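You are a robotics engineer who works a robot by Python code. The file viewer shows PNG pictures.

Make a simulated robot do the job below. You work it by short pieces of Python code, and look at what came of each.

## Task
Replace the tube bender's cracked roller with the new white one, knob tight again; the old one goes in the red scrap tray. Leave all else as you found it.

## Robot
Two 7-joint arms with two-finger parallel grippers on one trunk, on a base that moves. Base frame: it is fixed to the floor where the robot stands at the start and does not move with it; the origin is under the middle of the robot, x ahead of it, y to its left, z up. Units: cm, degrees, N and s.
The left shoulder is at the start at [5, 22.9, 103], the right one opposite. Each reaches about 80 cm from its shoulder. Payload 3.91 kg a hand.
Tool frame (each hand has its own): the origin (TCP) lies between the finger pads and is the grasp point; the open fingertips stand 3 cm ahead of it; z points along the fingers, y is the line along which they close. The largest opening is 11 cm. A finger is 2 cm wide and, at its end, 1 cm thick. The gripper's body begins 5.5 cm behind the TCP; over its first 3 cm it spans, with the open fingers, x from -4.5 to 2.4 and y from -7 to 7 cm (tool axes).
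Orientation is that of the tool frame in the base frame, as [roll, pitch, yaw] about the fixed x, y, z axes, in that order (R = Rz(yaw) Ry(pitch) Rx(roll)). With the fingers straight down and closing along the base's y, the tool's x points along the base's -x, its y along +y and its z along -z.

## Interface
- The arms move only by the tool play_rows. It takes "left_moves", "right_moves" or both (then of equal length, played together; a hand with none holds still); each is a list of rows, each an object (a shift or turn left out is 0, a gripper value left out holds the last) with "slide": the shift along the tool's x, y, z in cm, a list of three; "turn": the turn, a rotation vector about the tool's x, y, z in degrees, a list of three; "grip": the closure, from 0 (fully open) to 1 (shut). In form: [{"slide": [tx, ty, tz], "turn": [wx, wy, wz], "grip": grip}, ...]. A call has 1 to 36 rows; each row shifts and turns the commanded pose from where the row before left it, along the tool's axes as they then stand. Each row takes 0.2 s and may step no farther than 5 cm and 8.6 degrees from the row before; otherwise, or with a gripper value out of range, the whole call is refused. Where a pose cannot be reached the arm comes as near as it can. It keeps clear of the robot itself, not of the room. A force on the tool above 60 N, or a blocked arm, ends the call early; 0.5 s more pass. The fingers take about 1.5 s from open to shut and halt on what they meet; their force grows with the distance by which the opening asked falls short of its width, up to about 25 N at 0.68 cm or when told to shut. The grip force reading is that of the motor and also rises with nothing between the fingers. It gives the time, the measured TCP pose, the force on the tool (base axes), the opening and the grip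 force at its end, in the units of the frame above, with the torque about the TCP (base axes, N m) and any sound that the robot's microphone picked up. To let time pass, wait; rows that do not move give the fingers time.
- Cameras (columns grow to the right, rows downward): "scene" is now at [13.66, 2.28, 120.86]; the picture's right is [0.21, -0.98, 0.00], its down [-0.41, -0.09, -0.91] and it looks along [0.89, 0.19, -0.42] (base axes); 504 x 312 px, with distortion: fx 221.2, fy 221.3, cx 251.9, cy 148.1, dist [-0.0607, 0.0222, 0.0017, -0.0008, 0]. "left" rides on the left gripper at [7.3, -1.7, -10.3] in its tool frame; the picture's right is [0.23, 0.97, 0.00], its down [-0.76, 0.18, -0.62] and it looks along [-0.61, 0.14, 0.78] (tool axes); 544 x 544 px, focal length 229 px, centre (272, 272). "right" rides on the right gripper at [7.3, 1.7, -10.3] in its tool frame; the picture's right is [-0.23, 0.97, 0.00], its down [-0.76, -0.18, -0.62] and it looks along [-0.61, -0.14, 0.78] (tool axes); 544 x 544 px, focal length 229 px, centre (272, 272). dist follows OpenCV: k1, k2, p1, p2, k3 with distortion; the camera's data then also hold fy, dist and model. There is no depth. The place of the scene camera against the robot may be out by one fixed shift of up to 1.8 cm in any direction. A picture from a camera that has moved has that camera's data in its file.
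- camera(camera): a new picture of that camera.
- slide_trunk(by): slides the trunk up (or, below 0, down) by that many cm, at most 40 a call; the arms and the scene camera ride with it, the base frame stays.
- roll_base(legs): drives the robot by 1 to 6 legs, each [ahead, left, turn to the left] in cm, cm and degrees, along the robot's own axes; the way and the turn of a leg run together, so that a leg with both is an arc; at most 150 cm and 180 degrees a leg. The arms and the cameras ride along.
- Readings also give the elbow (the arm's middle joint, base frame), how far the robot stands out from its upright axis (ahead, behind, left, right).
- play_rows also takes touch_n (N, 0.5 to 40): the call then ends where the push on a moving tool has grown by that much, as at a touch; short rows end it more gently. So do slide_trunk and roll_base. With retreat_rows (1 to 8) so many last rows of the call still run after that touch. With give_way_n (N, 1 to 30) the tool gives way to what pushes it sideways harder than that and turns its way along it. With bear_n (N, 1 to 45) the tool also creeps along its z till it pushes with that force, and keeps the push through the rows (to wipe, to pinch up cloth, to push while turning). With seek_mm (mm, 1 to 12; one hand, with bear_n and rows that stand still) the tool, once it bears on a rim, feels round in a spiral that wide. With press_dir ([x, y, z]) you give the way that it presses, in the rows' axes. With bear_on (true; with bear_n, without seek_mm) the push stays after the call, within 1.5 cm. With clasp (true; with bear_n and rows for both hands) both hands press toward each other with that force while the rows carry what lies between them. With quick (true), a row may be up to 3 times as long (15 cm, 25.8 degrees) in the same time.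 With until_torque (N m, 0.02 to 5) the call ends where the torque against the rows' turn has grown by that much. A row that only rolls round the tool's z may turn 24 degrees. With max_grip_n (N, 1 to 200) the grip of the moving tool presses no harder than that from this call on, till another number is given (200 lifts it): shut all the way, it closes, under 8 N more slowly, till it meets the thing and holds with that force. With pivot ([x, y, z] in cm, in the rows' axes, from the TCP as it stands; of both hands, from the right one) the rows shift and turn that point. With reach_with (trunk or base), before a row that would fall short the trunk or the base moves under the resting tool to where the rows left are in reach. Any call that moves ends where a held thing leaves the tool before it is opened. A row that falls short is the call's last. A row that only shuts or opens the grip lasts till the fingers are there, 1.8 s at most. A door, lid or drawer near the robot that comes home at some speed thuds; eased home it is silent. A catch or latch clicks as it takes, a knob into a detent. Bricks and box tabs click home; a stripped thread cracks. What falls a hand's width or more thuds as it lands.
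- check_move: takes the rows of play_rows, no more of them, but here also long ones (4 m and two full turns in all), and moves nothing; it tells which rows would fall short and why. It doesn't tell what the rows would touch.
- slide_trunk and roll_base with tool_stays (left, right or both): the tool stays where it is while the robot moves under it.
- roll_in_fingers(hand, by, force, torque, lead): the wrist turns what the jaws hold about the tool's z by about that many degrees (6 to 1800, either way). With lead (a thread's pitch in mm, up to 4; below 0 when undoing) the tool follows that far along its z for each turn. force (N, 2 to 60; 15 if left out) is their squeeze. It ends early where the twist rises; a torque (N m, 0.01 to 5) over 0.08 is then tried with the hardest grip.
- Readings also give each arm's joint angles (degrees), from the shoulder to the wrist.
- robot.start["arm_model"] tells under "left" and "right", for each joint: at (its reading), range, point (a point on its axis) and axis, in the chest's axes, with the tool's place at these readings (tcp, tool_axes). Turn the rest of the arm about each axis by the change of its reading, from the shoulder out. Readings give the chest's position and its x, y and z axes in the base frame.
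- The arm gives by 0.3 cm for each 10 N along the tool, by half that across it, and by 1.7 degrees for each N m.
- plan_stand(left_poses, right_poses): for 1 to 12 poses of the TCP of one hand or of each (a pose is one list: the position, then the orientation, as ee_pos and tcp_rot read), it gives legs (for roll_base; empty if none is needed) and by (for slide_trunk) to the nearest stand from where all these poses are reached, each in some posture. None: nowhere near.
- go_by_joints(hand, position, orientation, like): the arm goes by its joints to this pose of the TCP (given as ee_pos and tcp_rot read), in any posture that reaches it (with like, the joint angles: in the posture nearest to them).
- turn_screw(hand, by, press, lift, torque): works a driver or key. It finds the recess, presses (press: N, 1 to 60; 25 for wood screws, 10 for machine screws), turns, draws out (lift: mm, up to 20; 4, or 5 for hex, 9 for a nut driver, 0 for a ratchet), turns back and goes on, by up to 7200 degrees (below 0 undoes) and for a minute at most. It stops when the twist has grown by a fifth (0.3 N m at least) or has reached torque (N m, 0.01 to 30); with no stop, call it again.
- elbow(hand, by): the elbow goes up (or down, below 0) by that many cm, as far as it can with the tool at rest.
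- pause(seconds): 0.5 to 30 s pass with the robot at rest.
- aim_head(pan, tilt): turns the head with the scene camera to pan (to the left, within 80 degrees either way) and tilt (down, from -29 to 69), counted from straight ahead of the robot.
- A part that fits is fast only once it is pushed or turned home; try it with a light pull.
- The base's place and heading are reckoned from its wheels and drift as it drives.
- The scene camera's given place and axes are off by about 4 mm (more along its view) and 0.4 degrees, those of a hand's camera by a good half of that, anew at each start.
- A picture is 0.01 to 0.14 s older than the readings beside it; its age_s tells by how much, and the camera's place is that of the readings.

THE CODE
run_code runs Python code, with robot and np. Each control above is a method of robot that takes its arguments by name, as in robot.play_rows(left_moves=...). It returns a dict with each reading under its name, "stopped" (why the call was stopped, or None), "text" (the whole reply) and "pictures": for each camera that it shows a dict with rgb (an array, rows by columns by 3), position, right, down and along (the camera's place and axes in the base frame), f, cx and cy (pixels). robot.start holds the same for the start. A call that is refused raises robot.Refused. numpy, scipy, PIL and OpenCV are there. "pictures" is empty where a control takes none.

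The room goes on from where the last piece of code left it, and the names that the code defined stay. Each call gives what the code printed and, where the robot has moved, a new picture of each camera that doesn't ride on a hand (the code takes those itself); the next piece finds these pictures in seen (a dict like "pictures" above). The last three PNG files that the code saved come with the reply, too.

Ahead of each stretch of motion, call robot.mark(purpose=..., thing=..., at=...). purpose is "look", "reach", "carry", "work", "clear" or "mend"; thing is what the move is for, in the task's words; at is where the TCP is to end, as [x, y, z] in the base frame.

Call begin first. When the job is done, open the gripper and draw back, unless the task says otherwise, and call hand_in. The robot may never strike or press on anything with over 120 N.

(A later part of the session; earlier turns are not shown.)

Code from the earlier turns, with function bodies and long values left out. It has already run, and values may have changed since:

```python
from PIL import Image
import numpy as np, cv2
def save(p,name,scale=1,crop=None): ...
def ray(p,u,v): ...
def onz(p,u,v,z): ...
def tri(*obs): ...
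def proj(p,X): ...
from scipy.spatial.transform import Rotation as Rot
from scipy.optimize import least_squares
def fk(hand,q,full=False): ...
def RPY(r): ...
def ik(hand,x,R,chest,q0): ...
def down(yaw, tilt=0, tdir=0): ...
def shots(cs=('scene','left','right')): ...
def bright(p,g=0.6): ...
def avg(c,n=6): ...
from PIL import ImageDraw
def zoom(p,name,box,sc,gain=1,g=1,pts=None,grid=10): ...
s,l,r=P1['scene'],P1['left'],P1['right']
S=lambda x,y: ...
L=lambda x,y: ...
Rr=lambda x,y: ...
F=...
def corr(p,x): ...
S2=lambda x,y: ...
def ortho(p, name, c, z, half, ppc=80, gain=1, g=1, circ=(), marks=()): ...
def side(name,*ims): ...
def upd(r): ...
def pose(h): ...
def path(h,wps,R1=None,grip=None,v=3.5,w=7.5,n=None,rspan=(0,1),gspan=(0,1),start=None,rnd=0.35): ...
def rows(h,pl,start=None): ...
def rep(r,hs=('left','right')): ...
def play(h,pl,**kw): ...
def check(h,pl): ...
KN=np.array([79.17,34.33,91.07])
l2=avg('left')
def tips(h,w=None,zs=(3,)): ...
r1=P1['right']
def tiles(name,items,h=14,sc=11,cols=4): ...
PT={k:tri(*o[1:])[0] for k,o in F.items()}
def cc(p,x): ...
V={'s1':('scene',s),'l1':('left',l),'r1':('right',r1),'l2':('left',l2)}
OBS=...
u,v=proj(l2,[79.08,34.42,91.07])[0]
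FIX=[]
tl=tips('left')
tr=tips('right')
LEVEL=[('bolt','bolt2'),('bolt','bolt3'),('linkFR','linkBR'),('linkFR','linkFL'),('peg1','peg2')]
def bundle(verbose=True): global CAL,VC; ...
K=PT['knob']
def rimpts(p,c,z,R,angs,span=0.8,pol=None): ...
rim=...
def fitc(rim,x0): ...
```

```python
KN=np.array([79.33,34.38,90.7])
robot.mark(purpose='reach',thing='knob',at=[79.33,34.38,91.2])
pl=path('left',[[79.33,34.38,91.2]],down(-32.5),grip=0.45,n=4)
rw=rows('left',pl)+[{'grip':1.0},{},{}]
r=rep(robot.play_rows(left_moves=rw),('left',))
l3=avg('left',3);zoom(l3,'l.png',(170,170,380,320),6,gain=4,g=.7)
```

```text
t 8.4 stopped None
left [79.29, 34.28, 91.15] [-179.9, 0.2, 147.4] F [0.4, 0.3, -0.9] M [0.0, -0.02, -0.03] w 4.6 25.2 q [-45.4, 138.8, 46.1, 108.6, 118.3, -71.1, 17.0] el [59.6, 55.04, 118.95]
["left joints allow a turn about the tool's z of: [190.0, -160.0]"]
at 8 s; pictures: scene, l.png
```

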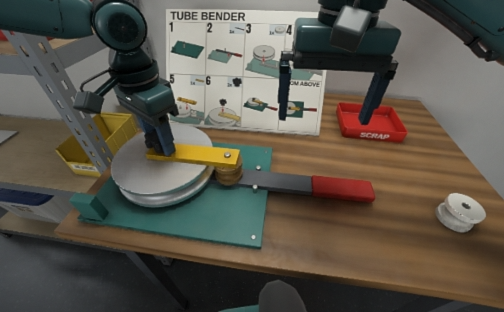

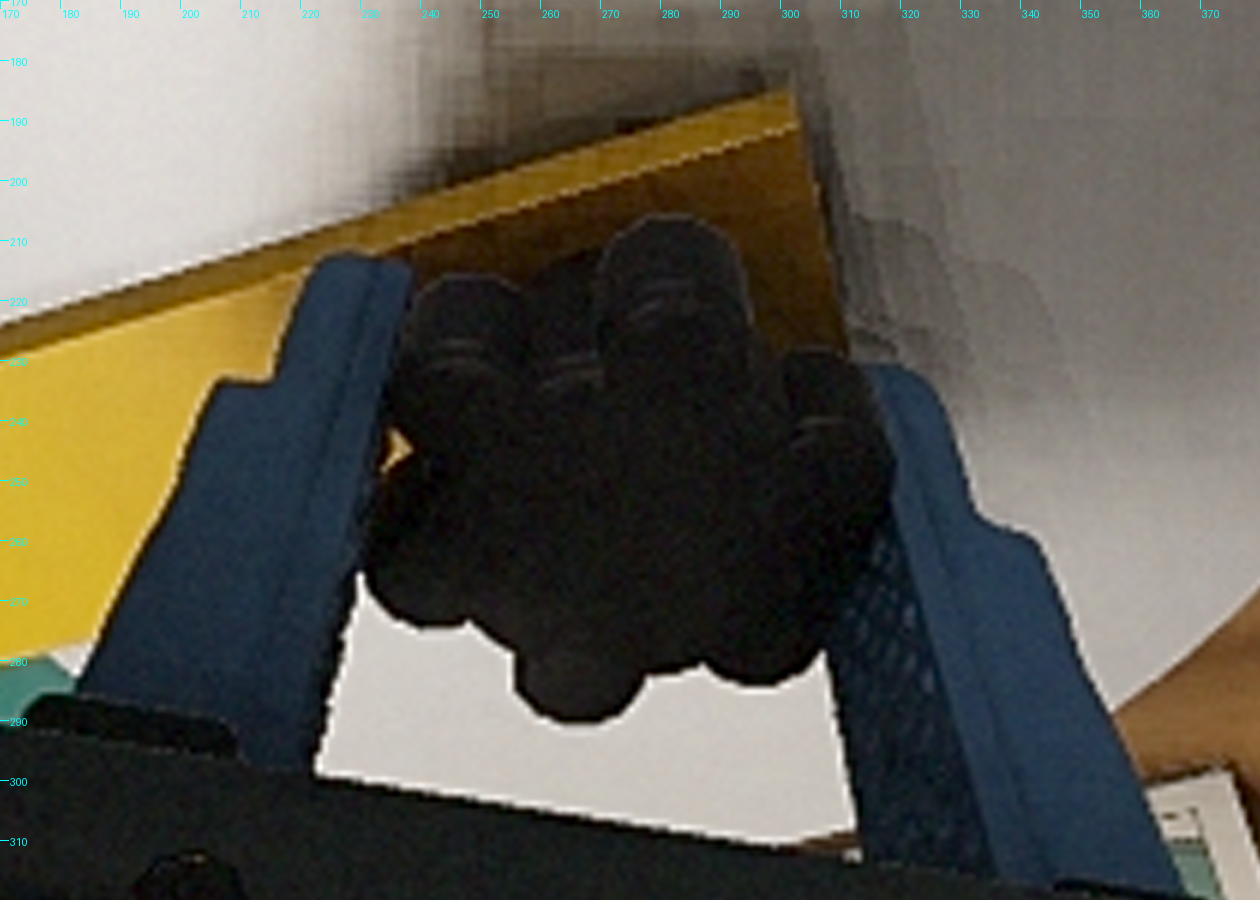

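```python
robot.mark(purpose='work',thing='knob',at=[79.3,34.3,91.2])
r=rep(robot.play_rows(left_moves=[{'turn':[0,0,-3]},{'turn':[0,0,-3]}]),('left',))
l4=avg('left',3);zoom(l4,'l.png',(170,170,380,320),6,gain=4,g=.7)
```

```text
t 9.1 stopped None
left [79.29, 34.3, 91.15] [-179.9, 0.2, 152.3] F [0.6, -2.2, 0.0] M [-0.04, 0.02, -0.39] w 4.6 25.4 q [-44.9, 139.1, 45.3, 108.6, 118.8, -70.6, 21.6] el [59.3, 55.03, 119.43]
["left joints allow a turn about the tool's z of: [200.0, -150.0]"]
at 9 s; pictures: scene, l.png
```

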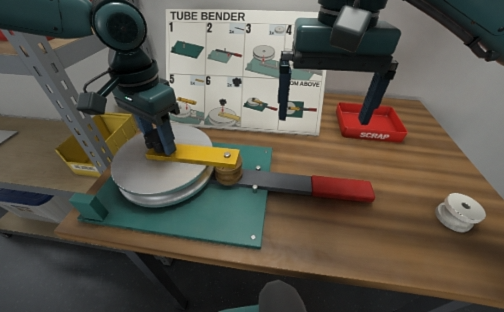

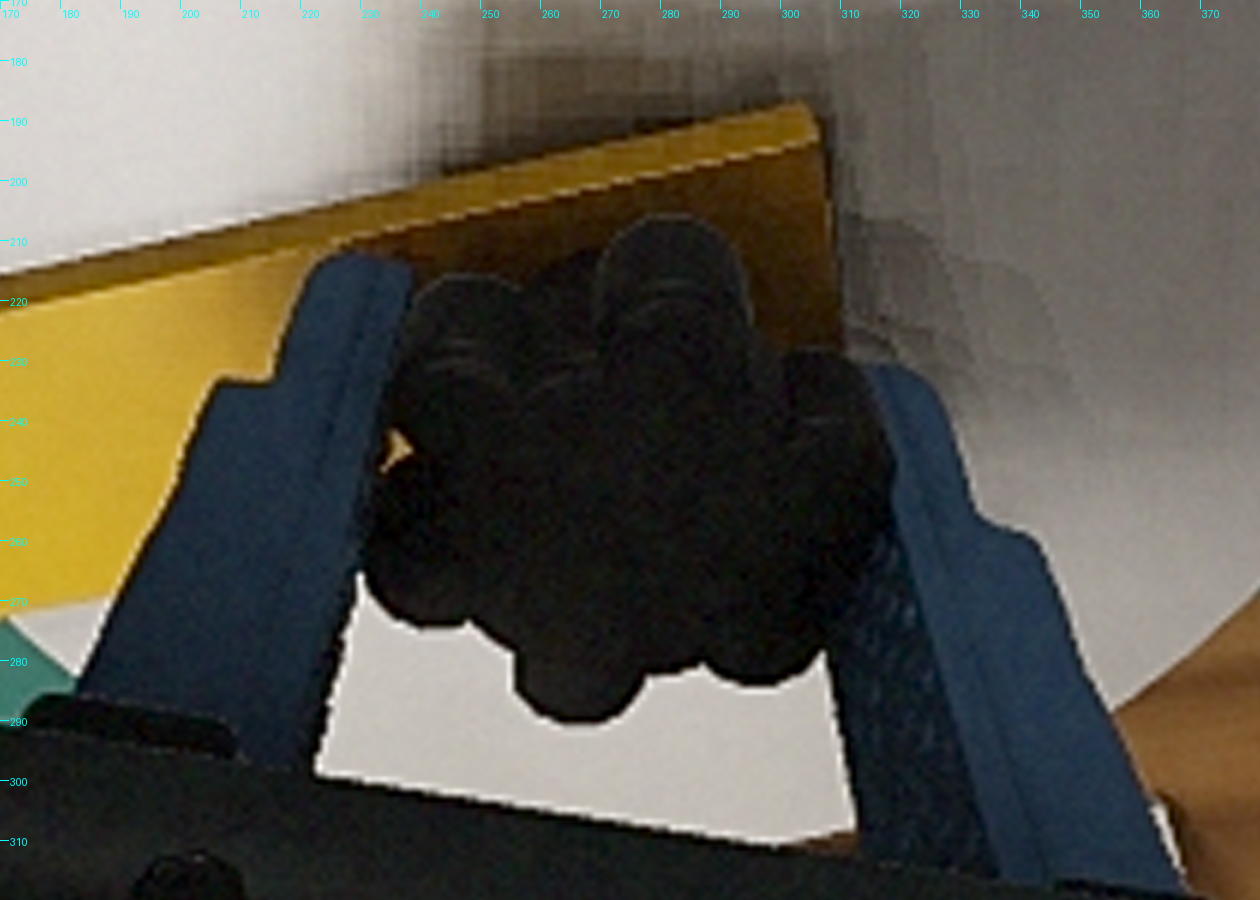

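```python
def spin(total,lead=0.0,step=22):
    """rows rolling about the tool's z by total degrees, following lead (cm a turn)"""
    n=int(np.ceil(abs(total)/step))+1;w=np.ones(n)
    if n>2:w[0]=w[-1]=.5
    w=w/w.sum()*total
    return [{'turn':[0,0,float(a)],'slide':[0,0,float(a/360*lead)]} for a in w]
r=rep(robot.play_rows(left_moves=spin(-134,0.15)+[{},{}]),('left',))
l4=avg('left',3);zoom(l4,'l.png',(170,170,380,320),6,gain=4,g=.7)
```

```text
t 11.1 stopped None
left [79.12, 34.47, 91.29] [179.9, 0.2, -72.5] F [-7.3, 5.8, 1.7] M [-0.05, -0.27, -0.05] w 4.6 25.0 q [-41.7, 141.7, 40.6, 108.7, 121.9, -67.9, 154.8] el [58.93, 53.84, 120.86]
["left joints allow a turn about the tool's z of: [330.0, -20.0]"]
at 11 s; pictures: scene, l.png
```

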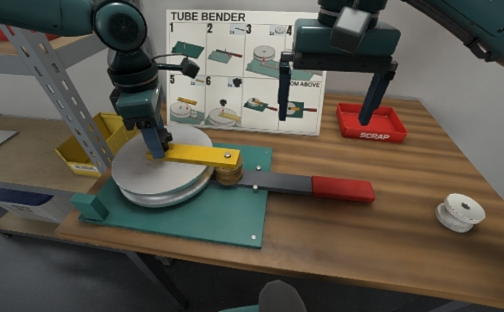

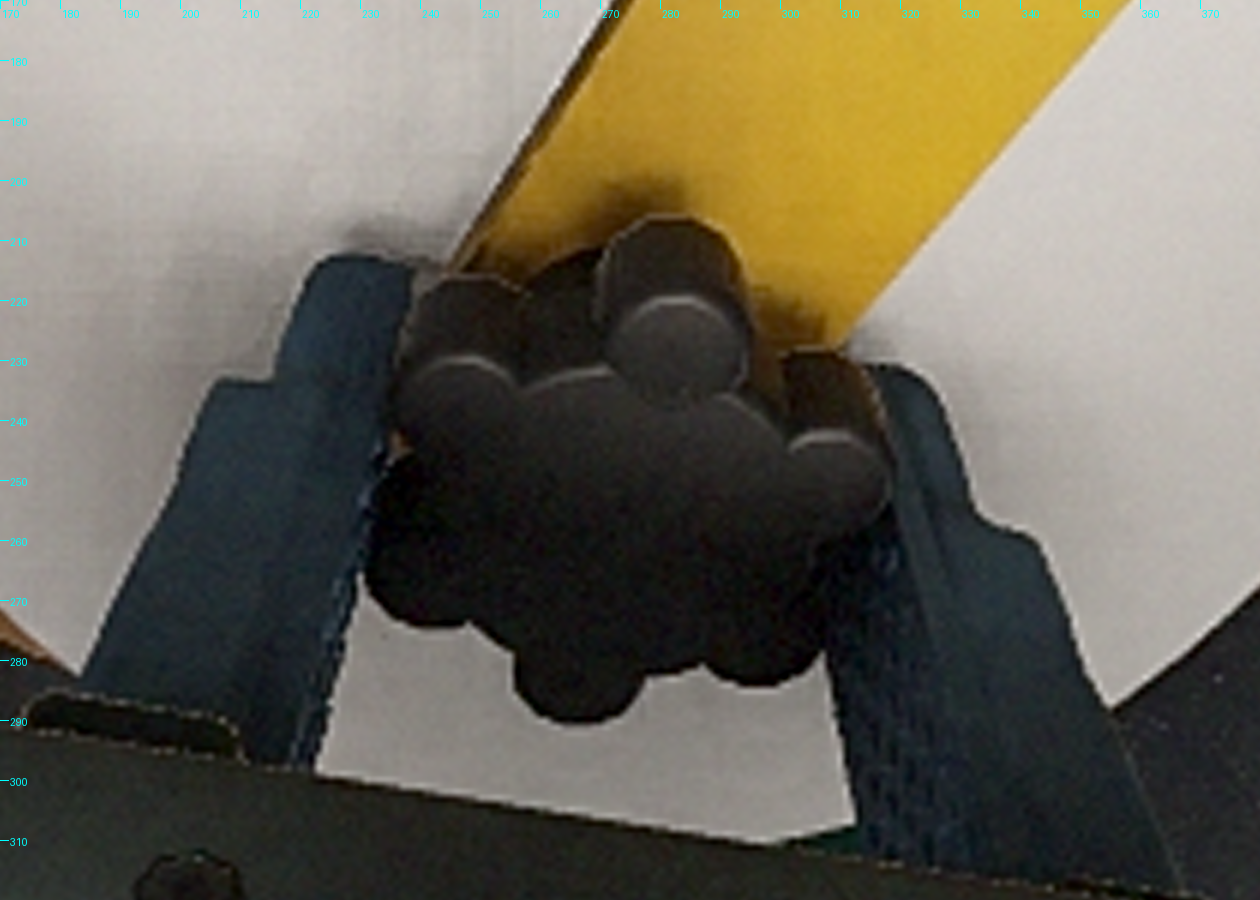

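```python
KA=np.array([79.17,34.35])
p,R=pose('left')
sh=R.T@np.array([-0.06,-0.035,0.05])
rw=[{'grip':0.46}]+spin(300,0,23.5)
rw[1]['slide']=sh.tolist()
print(robot.check_move(left_moves=rw)['text'])
r=rep(robot.play_rows(left_moves=rw),('left',))
l5=avg('left',3);zoom(l5,'l.png',(170,170,380,320),6,gain=4,g=.7)
```

```text
every row is in reach
t 15.2 stopped None
left [79.27, 34.28, 91.49] [-179.7, 0.1, -12.9] F [-0.6, -0.8, 0.9] M [-0.02, -0.02, 0.0] w 5.98 0.0 q [-55.8, 133.5, 60.6, 108.5, 110.7, -80.3, -139.0] el [59.92, 57.01, 114.84]
["left joints allow a turn about the tool's z of: [30.0, -320.0]"]
at 15 s; pictures: scene, l.png
```

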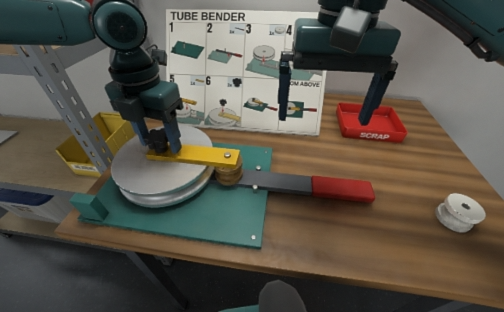

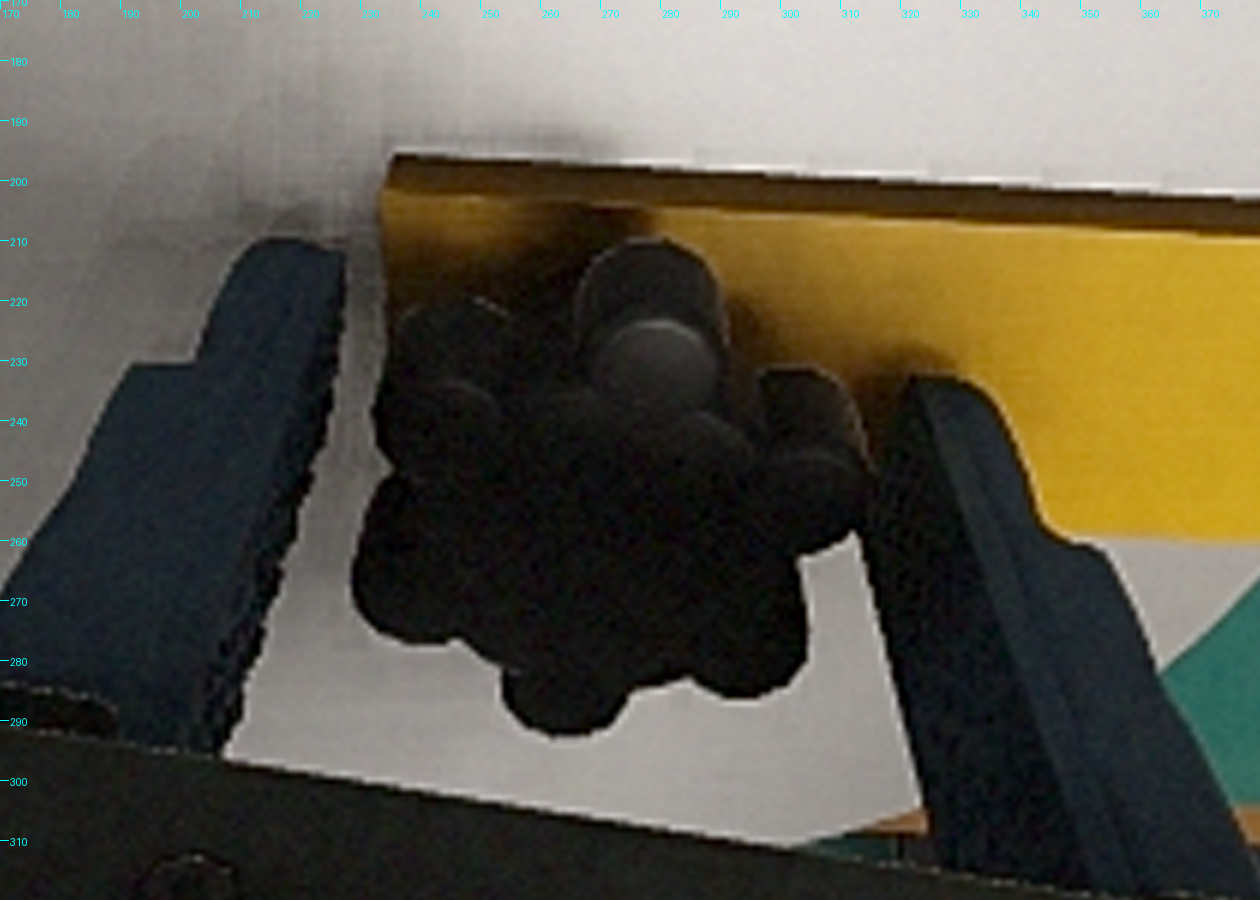

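```python
rw=[{'slide':[-0.16,-0.06,0.12],'grip':0.5},{'grip':1.0}]+spin(-300,0.33,23.5)+[{'slide':[0,0,-0.12]},{},{}]
r=rep(robot.play_rows(left_moves=rw),('left',))
l6=avg('left',3);zoom(l6,'l.png',(170,170,380,320),6,gain=4,g=.7)
zoom(avg('scene',3),'s.png',(120,100,220,175),10,g=.7)
```

```text
t 19.4 stopped None
left [79.09, 34.42, 91.38] [-179.9, 0.0, -72.6] F [1.6, -0.4, -4.4] M [0.05, -0.26, 0.0] w 4.59 24.7 q [-42.9, 140.2, 42.9, 108.9, 120.3, -69.3, 155.8] el [59.23, 54.37, 120.02]
["left joints allow a turn about the tool's z of: [330.0, -20.0]"]
at 19 s; pictures: scene, l.png, s.png
```

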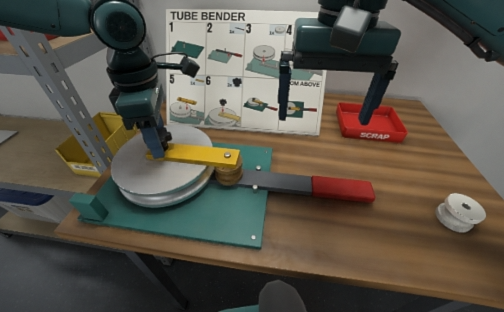

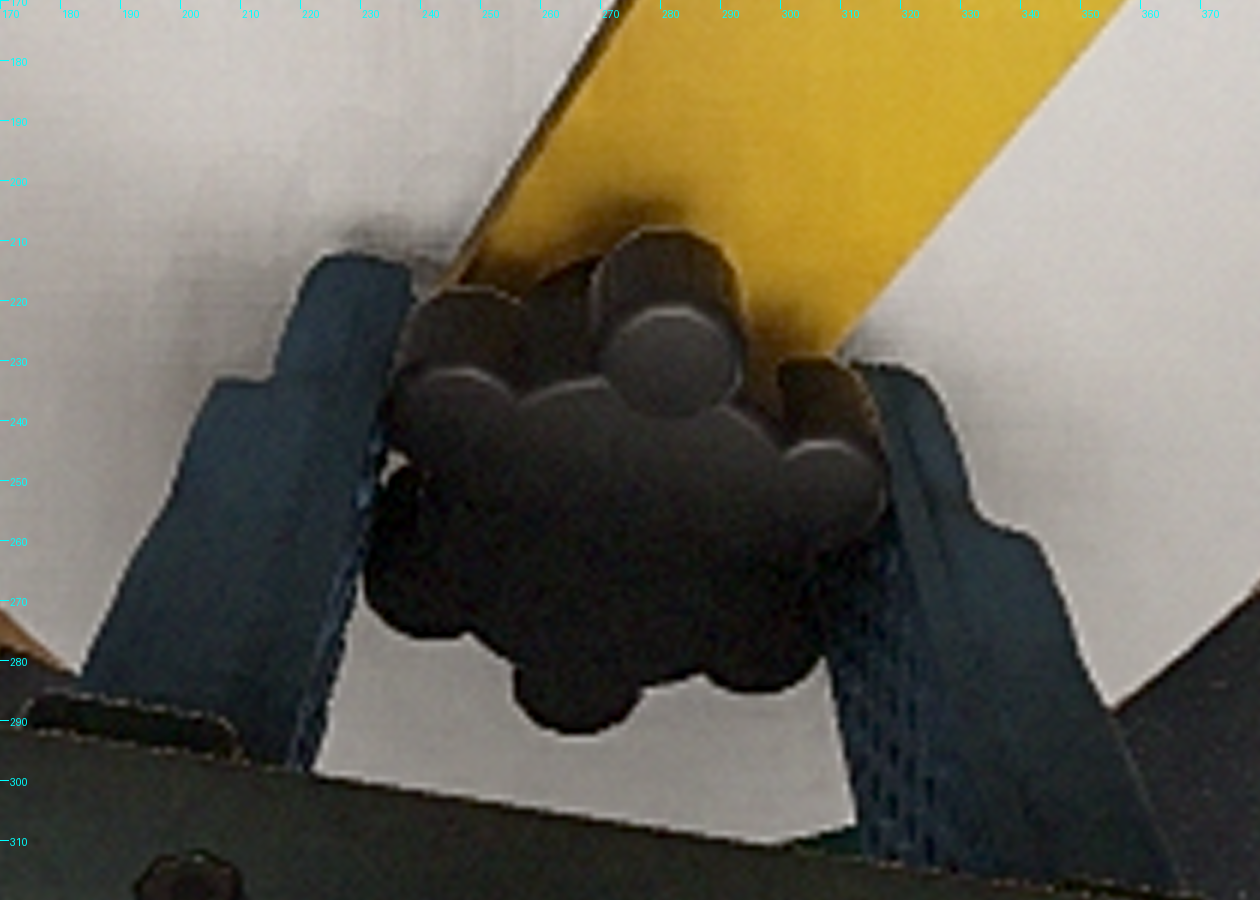

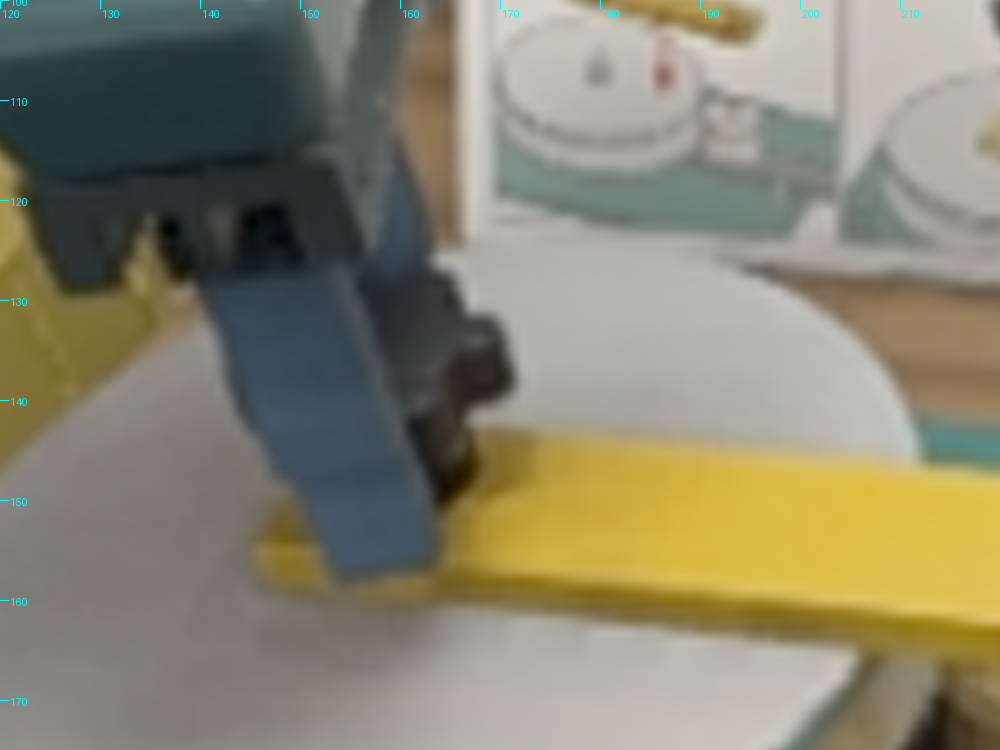

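```python
undone=440
def stroke(dz):
    rw=[{'grip':0.46,'slide':[0,0,0]}]+spin(300,0,23.5)
    rw[1]['slide']=[0,0,dz]
    rw+=[{'grip':1.0}]+spin(-300,0.15,23.5)+[{'slide':[0,0,-0.15]},{},{}]
    return rep(robot.play_rows(left_moves=rw),('left',))
r=stroke(0.2);undone+=300
l6=avg('left',3);zoom(l6,'l.png',(170,170,380,320),6,gain=4,g=.7)
zoom(avg('scene',3),'s.png',(120,100,220,175),10,g=.7)
```

```text
t 27.4 stopped None
left [79.08, 34.45, 91.55] [-179.9, 0.1, -72.2] F [3.3, 1.9, -3.3] M [-0.01, -0.28, -0.01] w 4.59 25.1 q [-41.7, 141.1, 41.6, 108.8, 121.5, -68.7, 155.5] el [58.67, 54.15, 120.48]
["left joints allow a turn about the tool's z of: [330.0, -20.0]"]
at 27 s; pictures: scene, l.png, s.png
```

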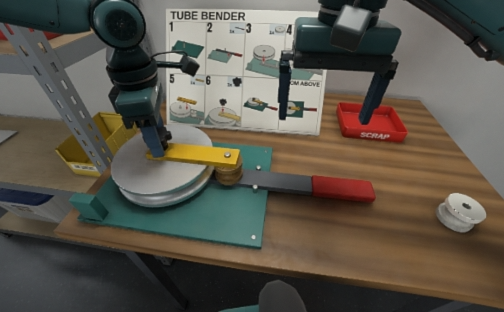

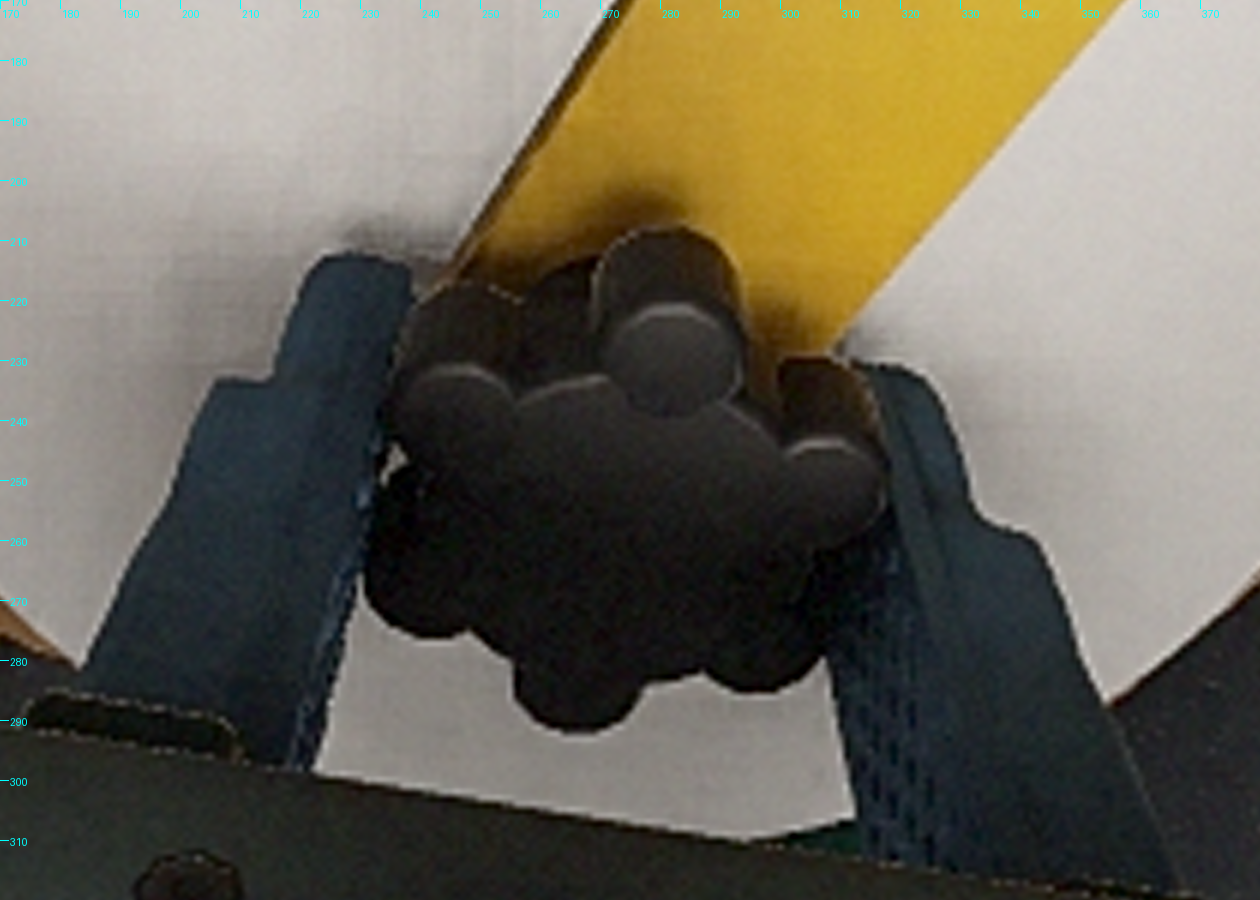

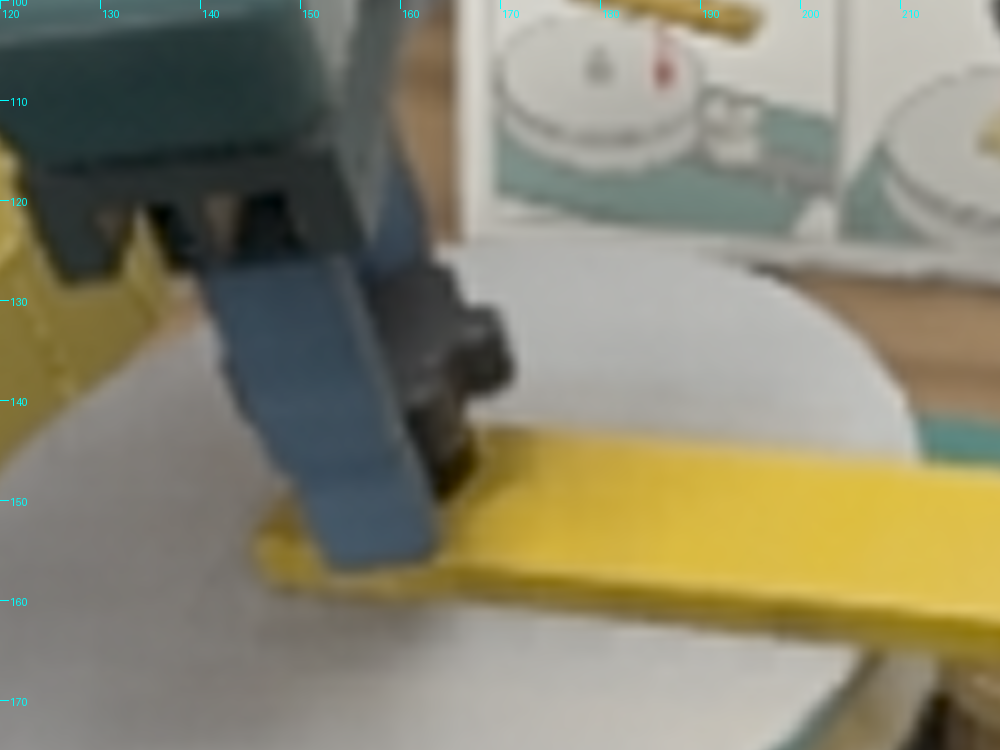

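```python
r=stroke(0.13);undone+=300
l6=avg('left',3);zoom(l6,'l.png',(170,170,380,320),6,gain=4,g=.7)
zoom(avg('scene',3),'s.png',(120,100,220,175),10,g=.7)
```

```text
t 35.8 stopped None
left [79.18, 34.46, 91.68] [180.0, 0.0, -72.5] F [-0.5, -0.9, -2.9] M [-0.03, -0.02, 0.01] w 4.59 24.9 q [-41.1, 141.6, 40.9, 108.6, 122.4, -68.4, 154.7] el [58.61, 54.07, 120.78]
["left joints allow a turn about the tool's z of: [330.0, -20.0]"]
at 36 s; pictures: scene, l.png, s.png
```

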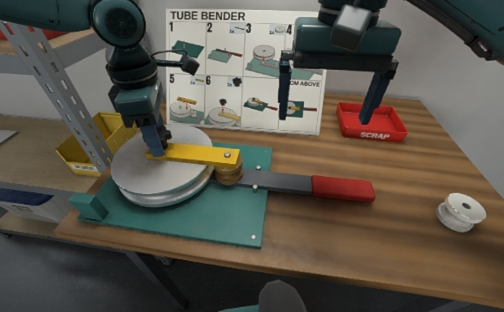

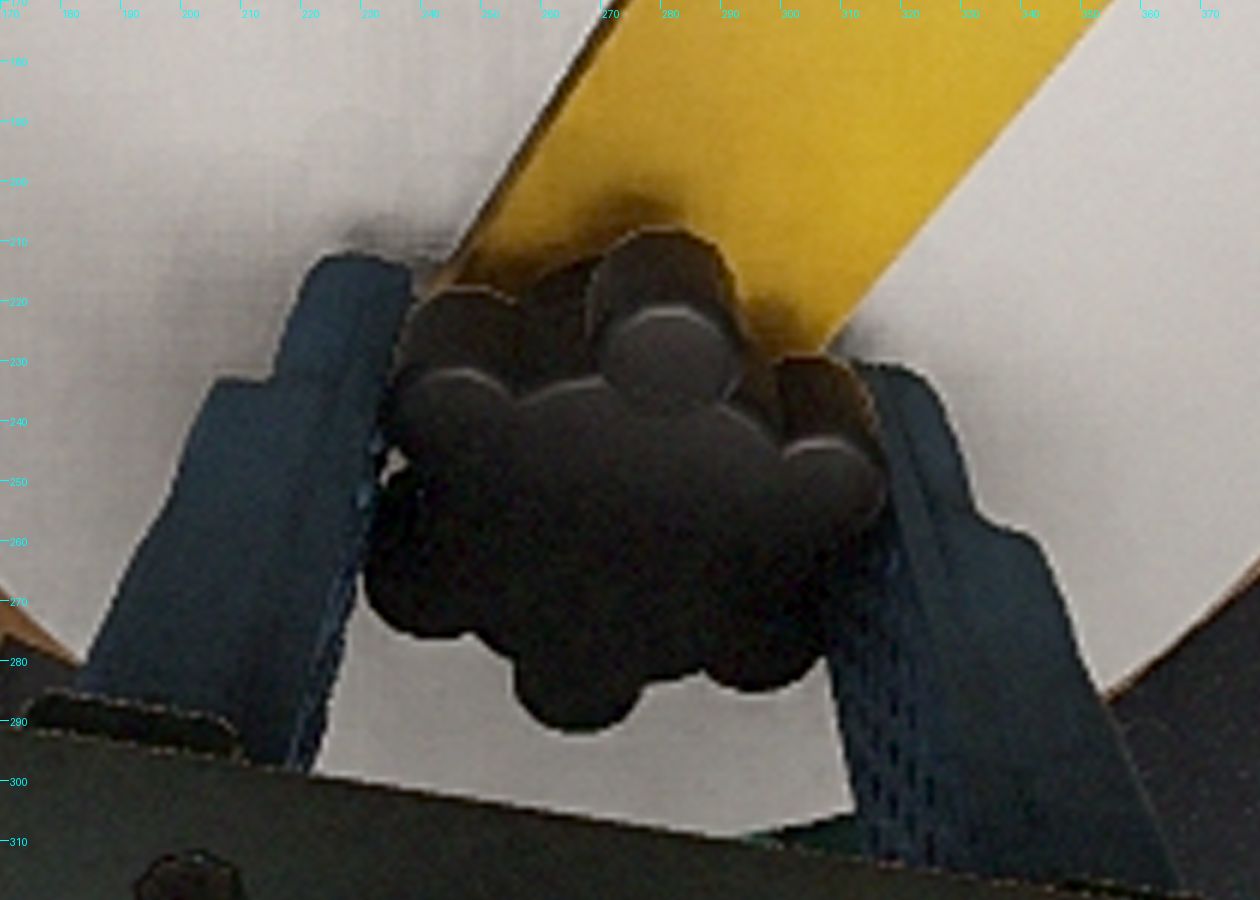

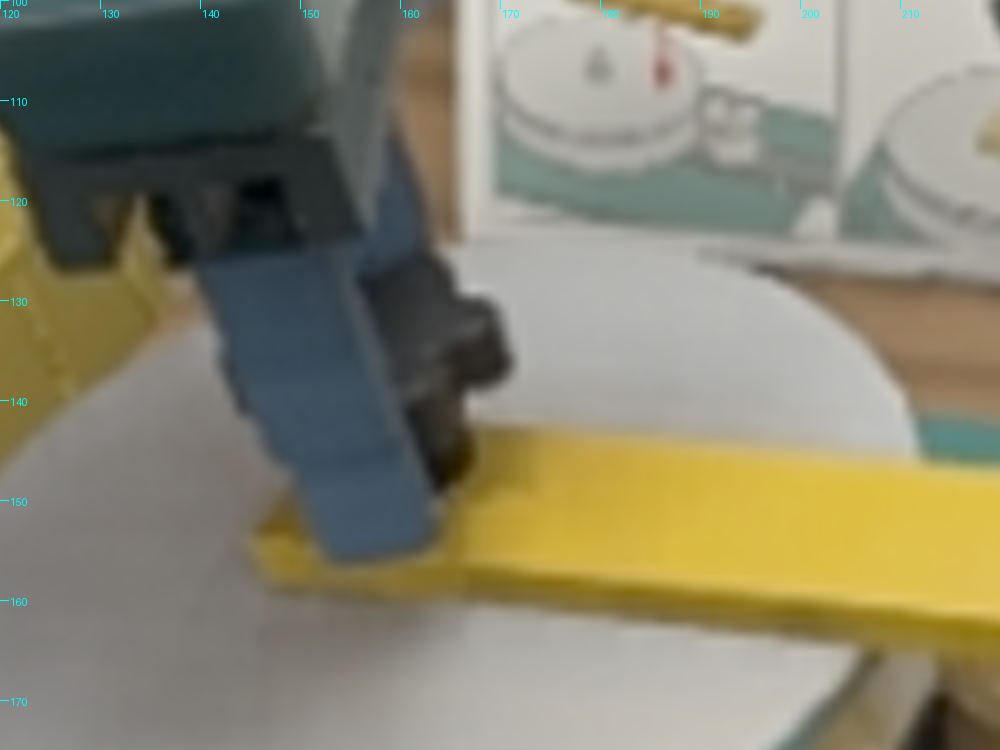

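```python
r=rep(robot.play_rows(left_moves=[{'slide':[0,0,-0.12]},{'slide':[0,0,-0.12]},{},{},{}],touch_n=6),('left',))
```

```text
t 37.0 stopped stopped in row 4 (left hand): the force on the tool changed by as much as was asked; the commanded pose now lies on the row's line, as far along as the tool got
left [79.18, 34.46, 91.68] [-179.9, 0.0, -72.5] F [-1.0, -0.7, -2.2] M [0.01, 0.04, 0.04] w 4.59 24.7 q [-41.1, 141.6, 40.9, 108.6, 122.4, -68.4, 154.6] el [58.73, 53.93, 121.08]
["left joints allow a turn about the tool's z of: [330.0, -20.0]", "stopped in row 4 (left hand): the force on the tool changed by as much as was asked; the commanded pose now lies on the row's line, as far along as the tool got"]
at 37 s; pictures: scene
```

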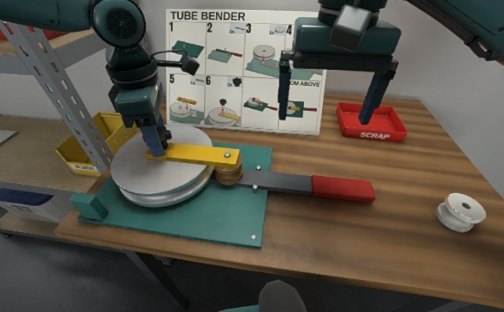

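```python
def stroke(dz,pull=0.2):
    rw=[{'grip':0.46,'slide':[0,0,0]}]+spin(300,0,23.5)
    rw[1]['slide']=[0,0,dz]
    rw+=[{'grip':1.0}]+spin(-300,0.15,23.5)+[{'slide':[0,0,-pull]},{},{}]
    return rep(robot.play_rows(left_moves=rw),('left',))
r=stroke(0.07);undone+=300
l6=avg('left',3);zoom(l6,'l.png',(170,170,380,320),6,gain=4,g=.7)
zoom(avg('scene',3),'s.png',(120,100,220,175),10,g=.7)
```

```text
t 44.9 stopped None
left [79.19, 34.39, 91.83] [-179.9, 0.2, -72.3] F [0.5, -0.1, -2.2] M [0.03, 0.02, 0.03] w 4.59 24.9 q [-41.6, 141.0, 41.9, 108.6, 121.8, -69.3, 155.2] el [59.06, 54.51, 120.35]
["left joints allow a turn about the tool's z of: [330.0, -20.0]"]
at 45 s; pictures: scene, l.png, s.png
```

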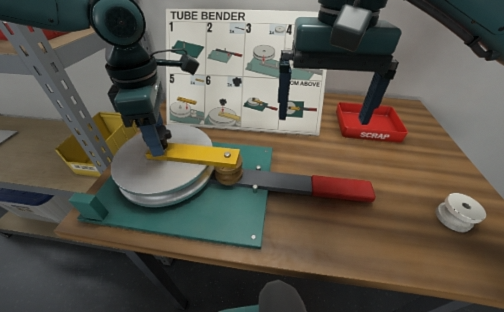

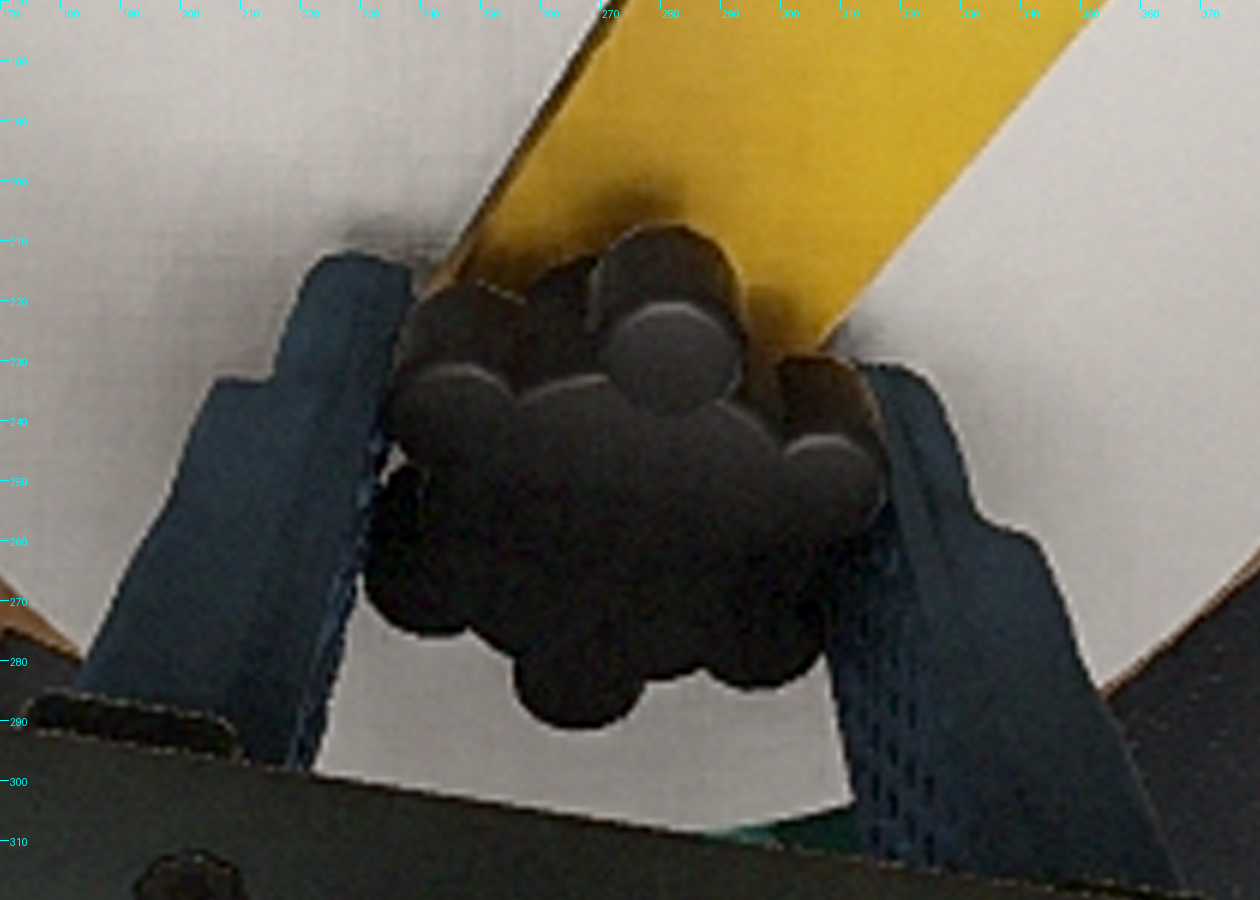

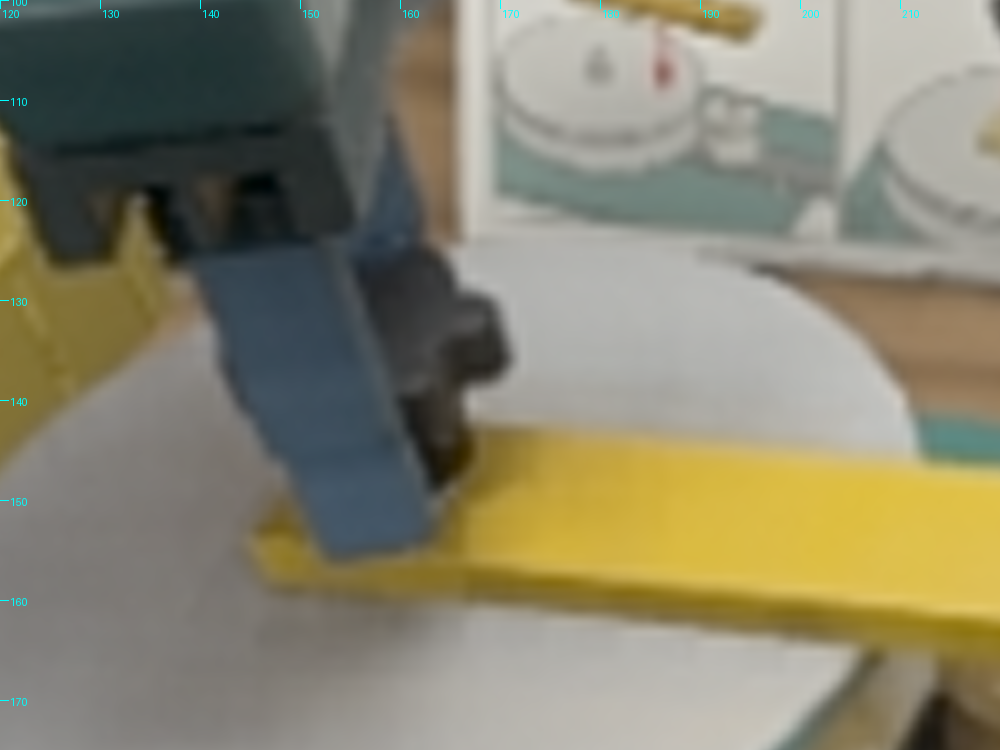

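```python
r=stroke(0.1,0.3);undone+=300
l6=avg('left',3);zoom(l6,'l.png',(170,170,380,320),6,gain=4,g=.7)
zoom(avg('scene',3),'s.png',(120,100,220,175),10,g=.7)
```

```text
t 52.5 stopped None
left [79.06, 34.39, 92.26] [-179.8, 0.1, -72.3] F [0.3, 0.5, 0.3] M [0.01, -0.04, 0.02] w 4.59 25.3 q [-40.7, 141.2, 41.7, 108.6, 122.3, -69.5, 154.9] el [58.63, 53.98, 120.81]
["left joints allow a turn about the tool's z of: [330.0, -20.0]"]
at 52 s; pictures: scene, l.png, s.png
```

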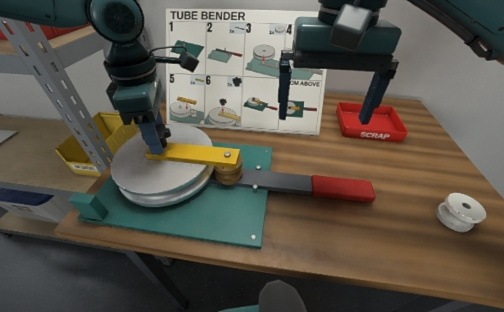

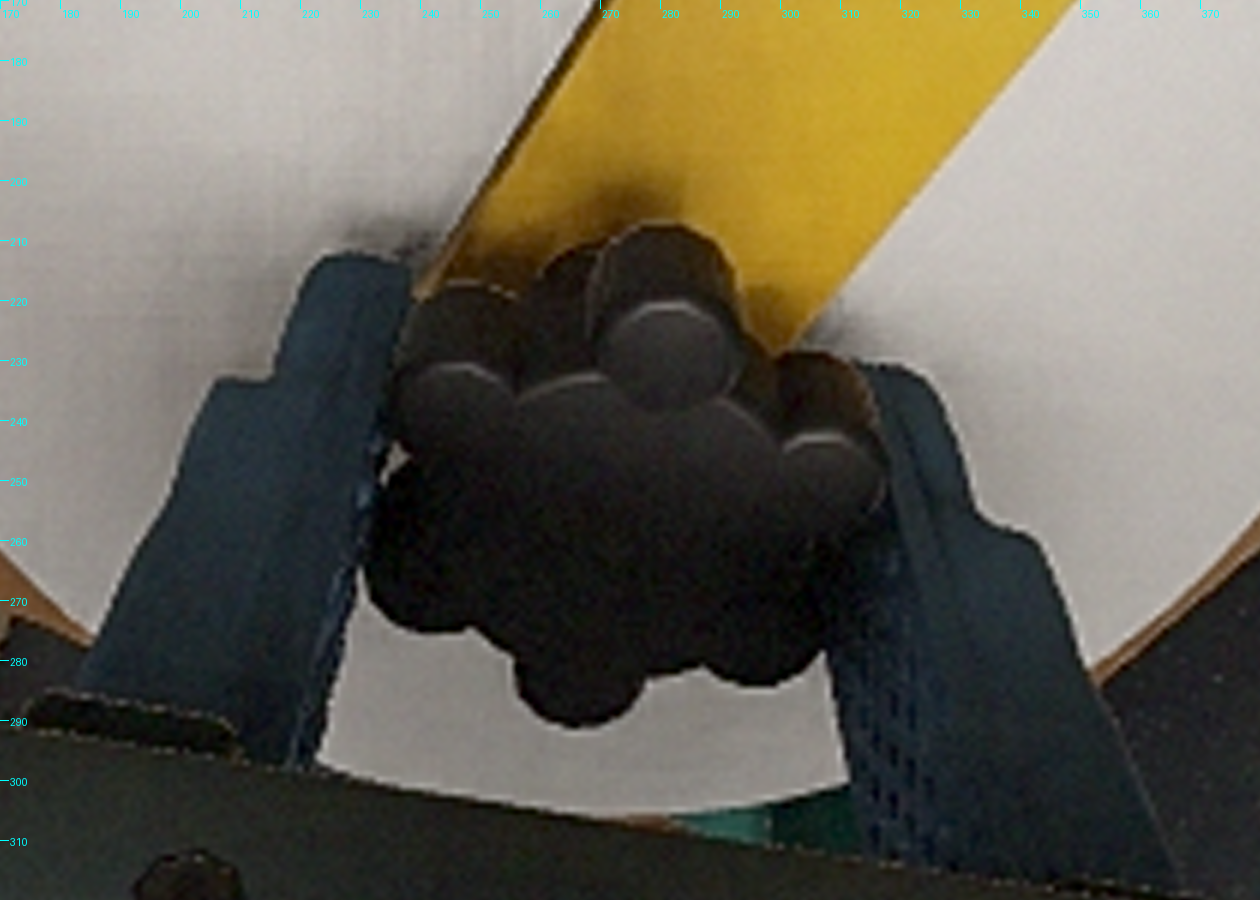

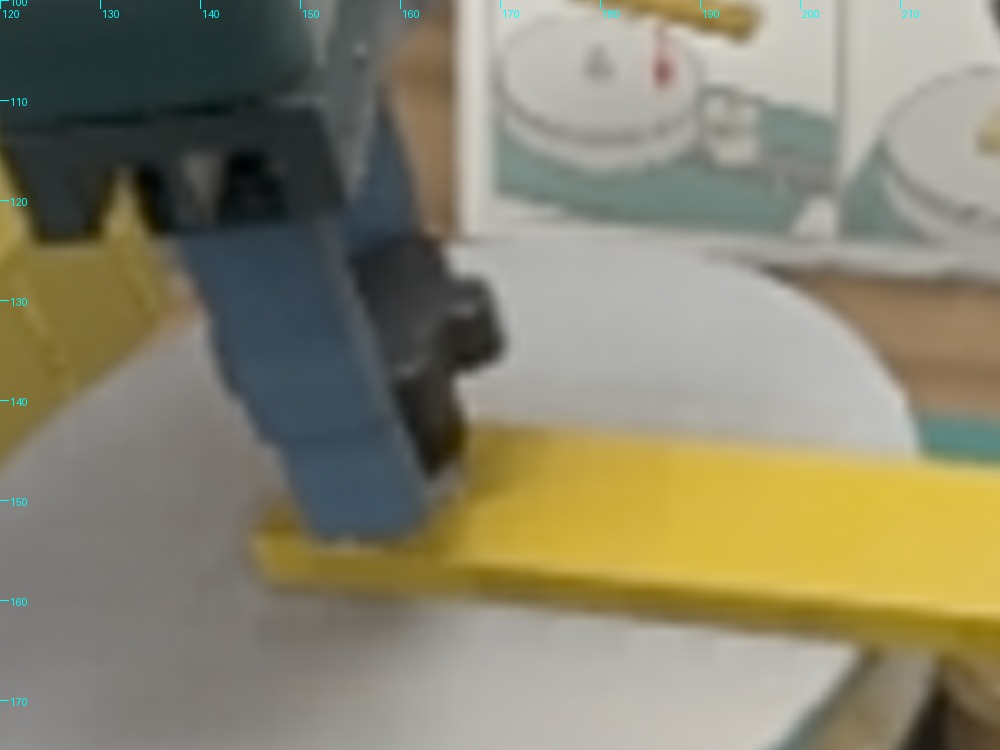

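```python
KOFF=pose('left');l_off=l6
PT['linkBL']=PT['linkFL']+PT['linkBR']-PT['linkFR']
PT['linkFLb']=PT['linkFL']-[0,0,.8];PT['linkBLb']=PT['linkBL']-[0,0,.8];PT['linkFRb']=PT['linkFR']-[0,0,.8];PT['linkBRb']=PT['linkBR']-[0,0,.8]
C=lambda p,c:cc(p,CAL[c])
zoom(l6,'l.png',(0,0,544,320),2.5,gain=3.5,g=.8,grid=20,pts=None)
zoom(l5,'m.png',(0,0,544,320),2.5,gain=3.5,g=.8,grid=20)
zoom(l3,'n.png',(0,0,544,320),2.5,gain=3.5,g=.8,grid=20)
```

```text
at 52 s; pictures: l.png, m.png, n.png
```

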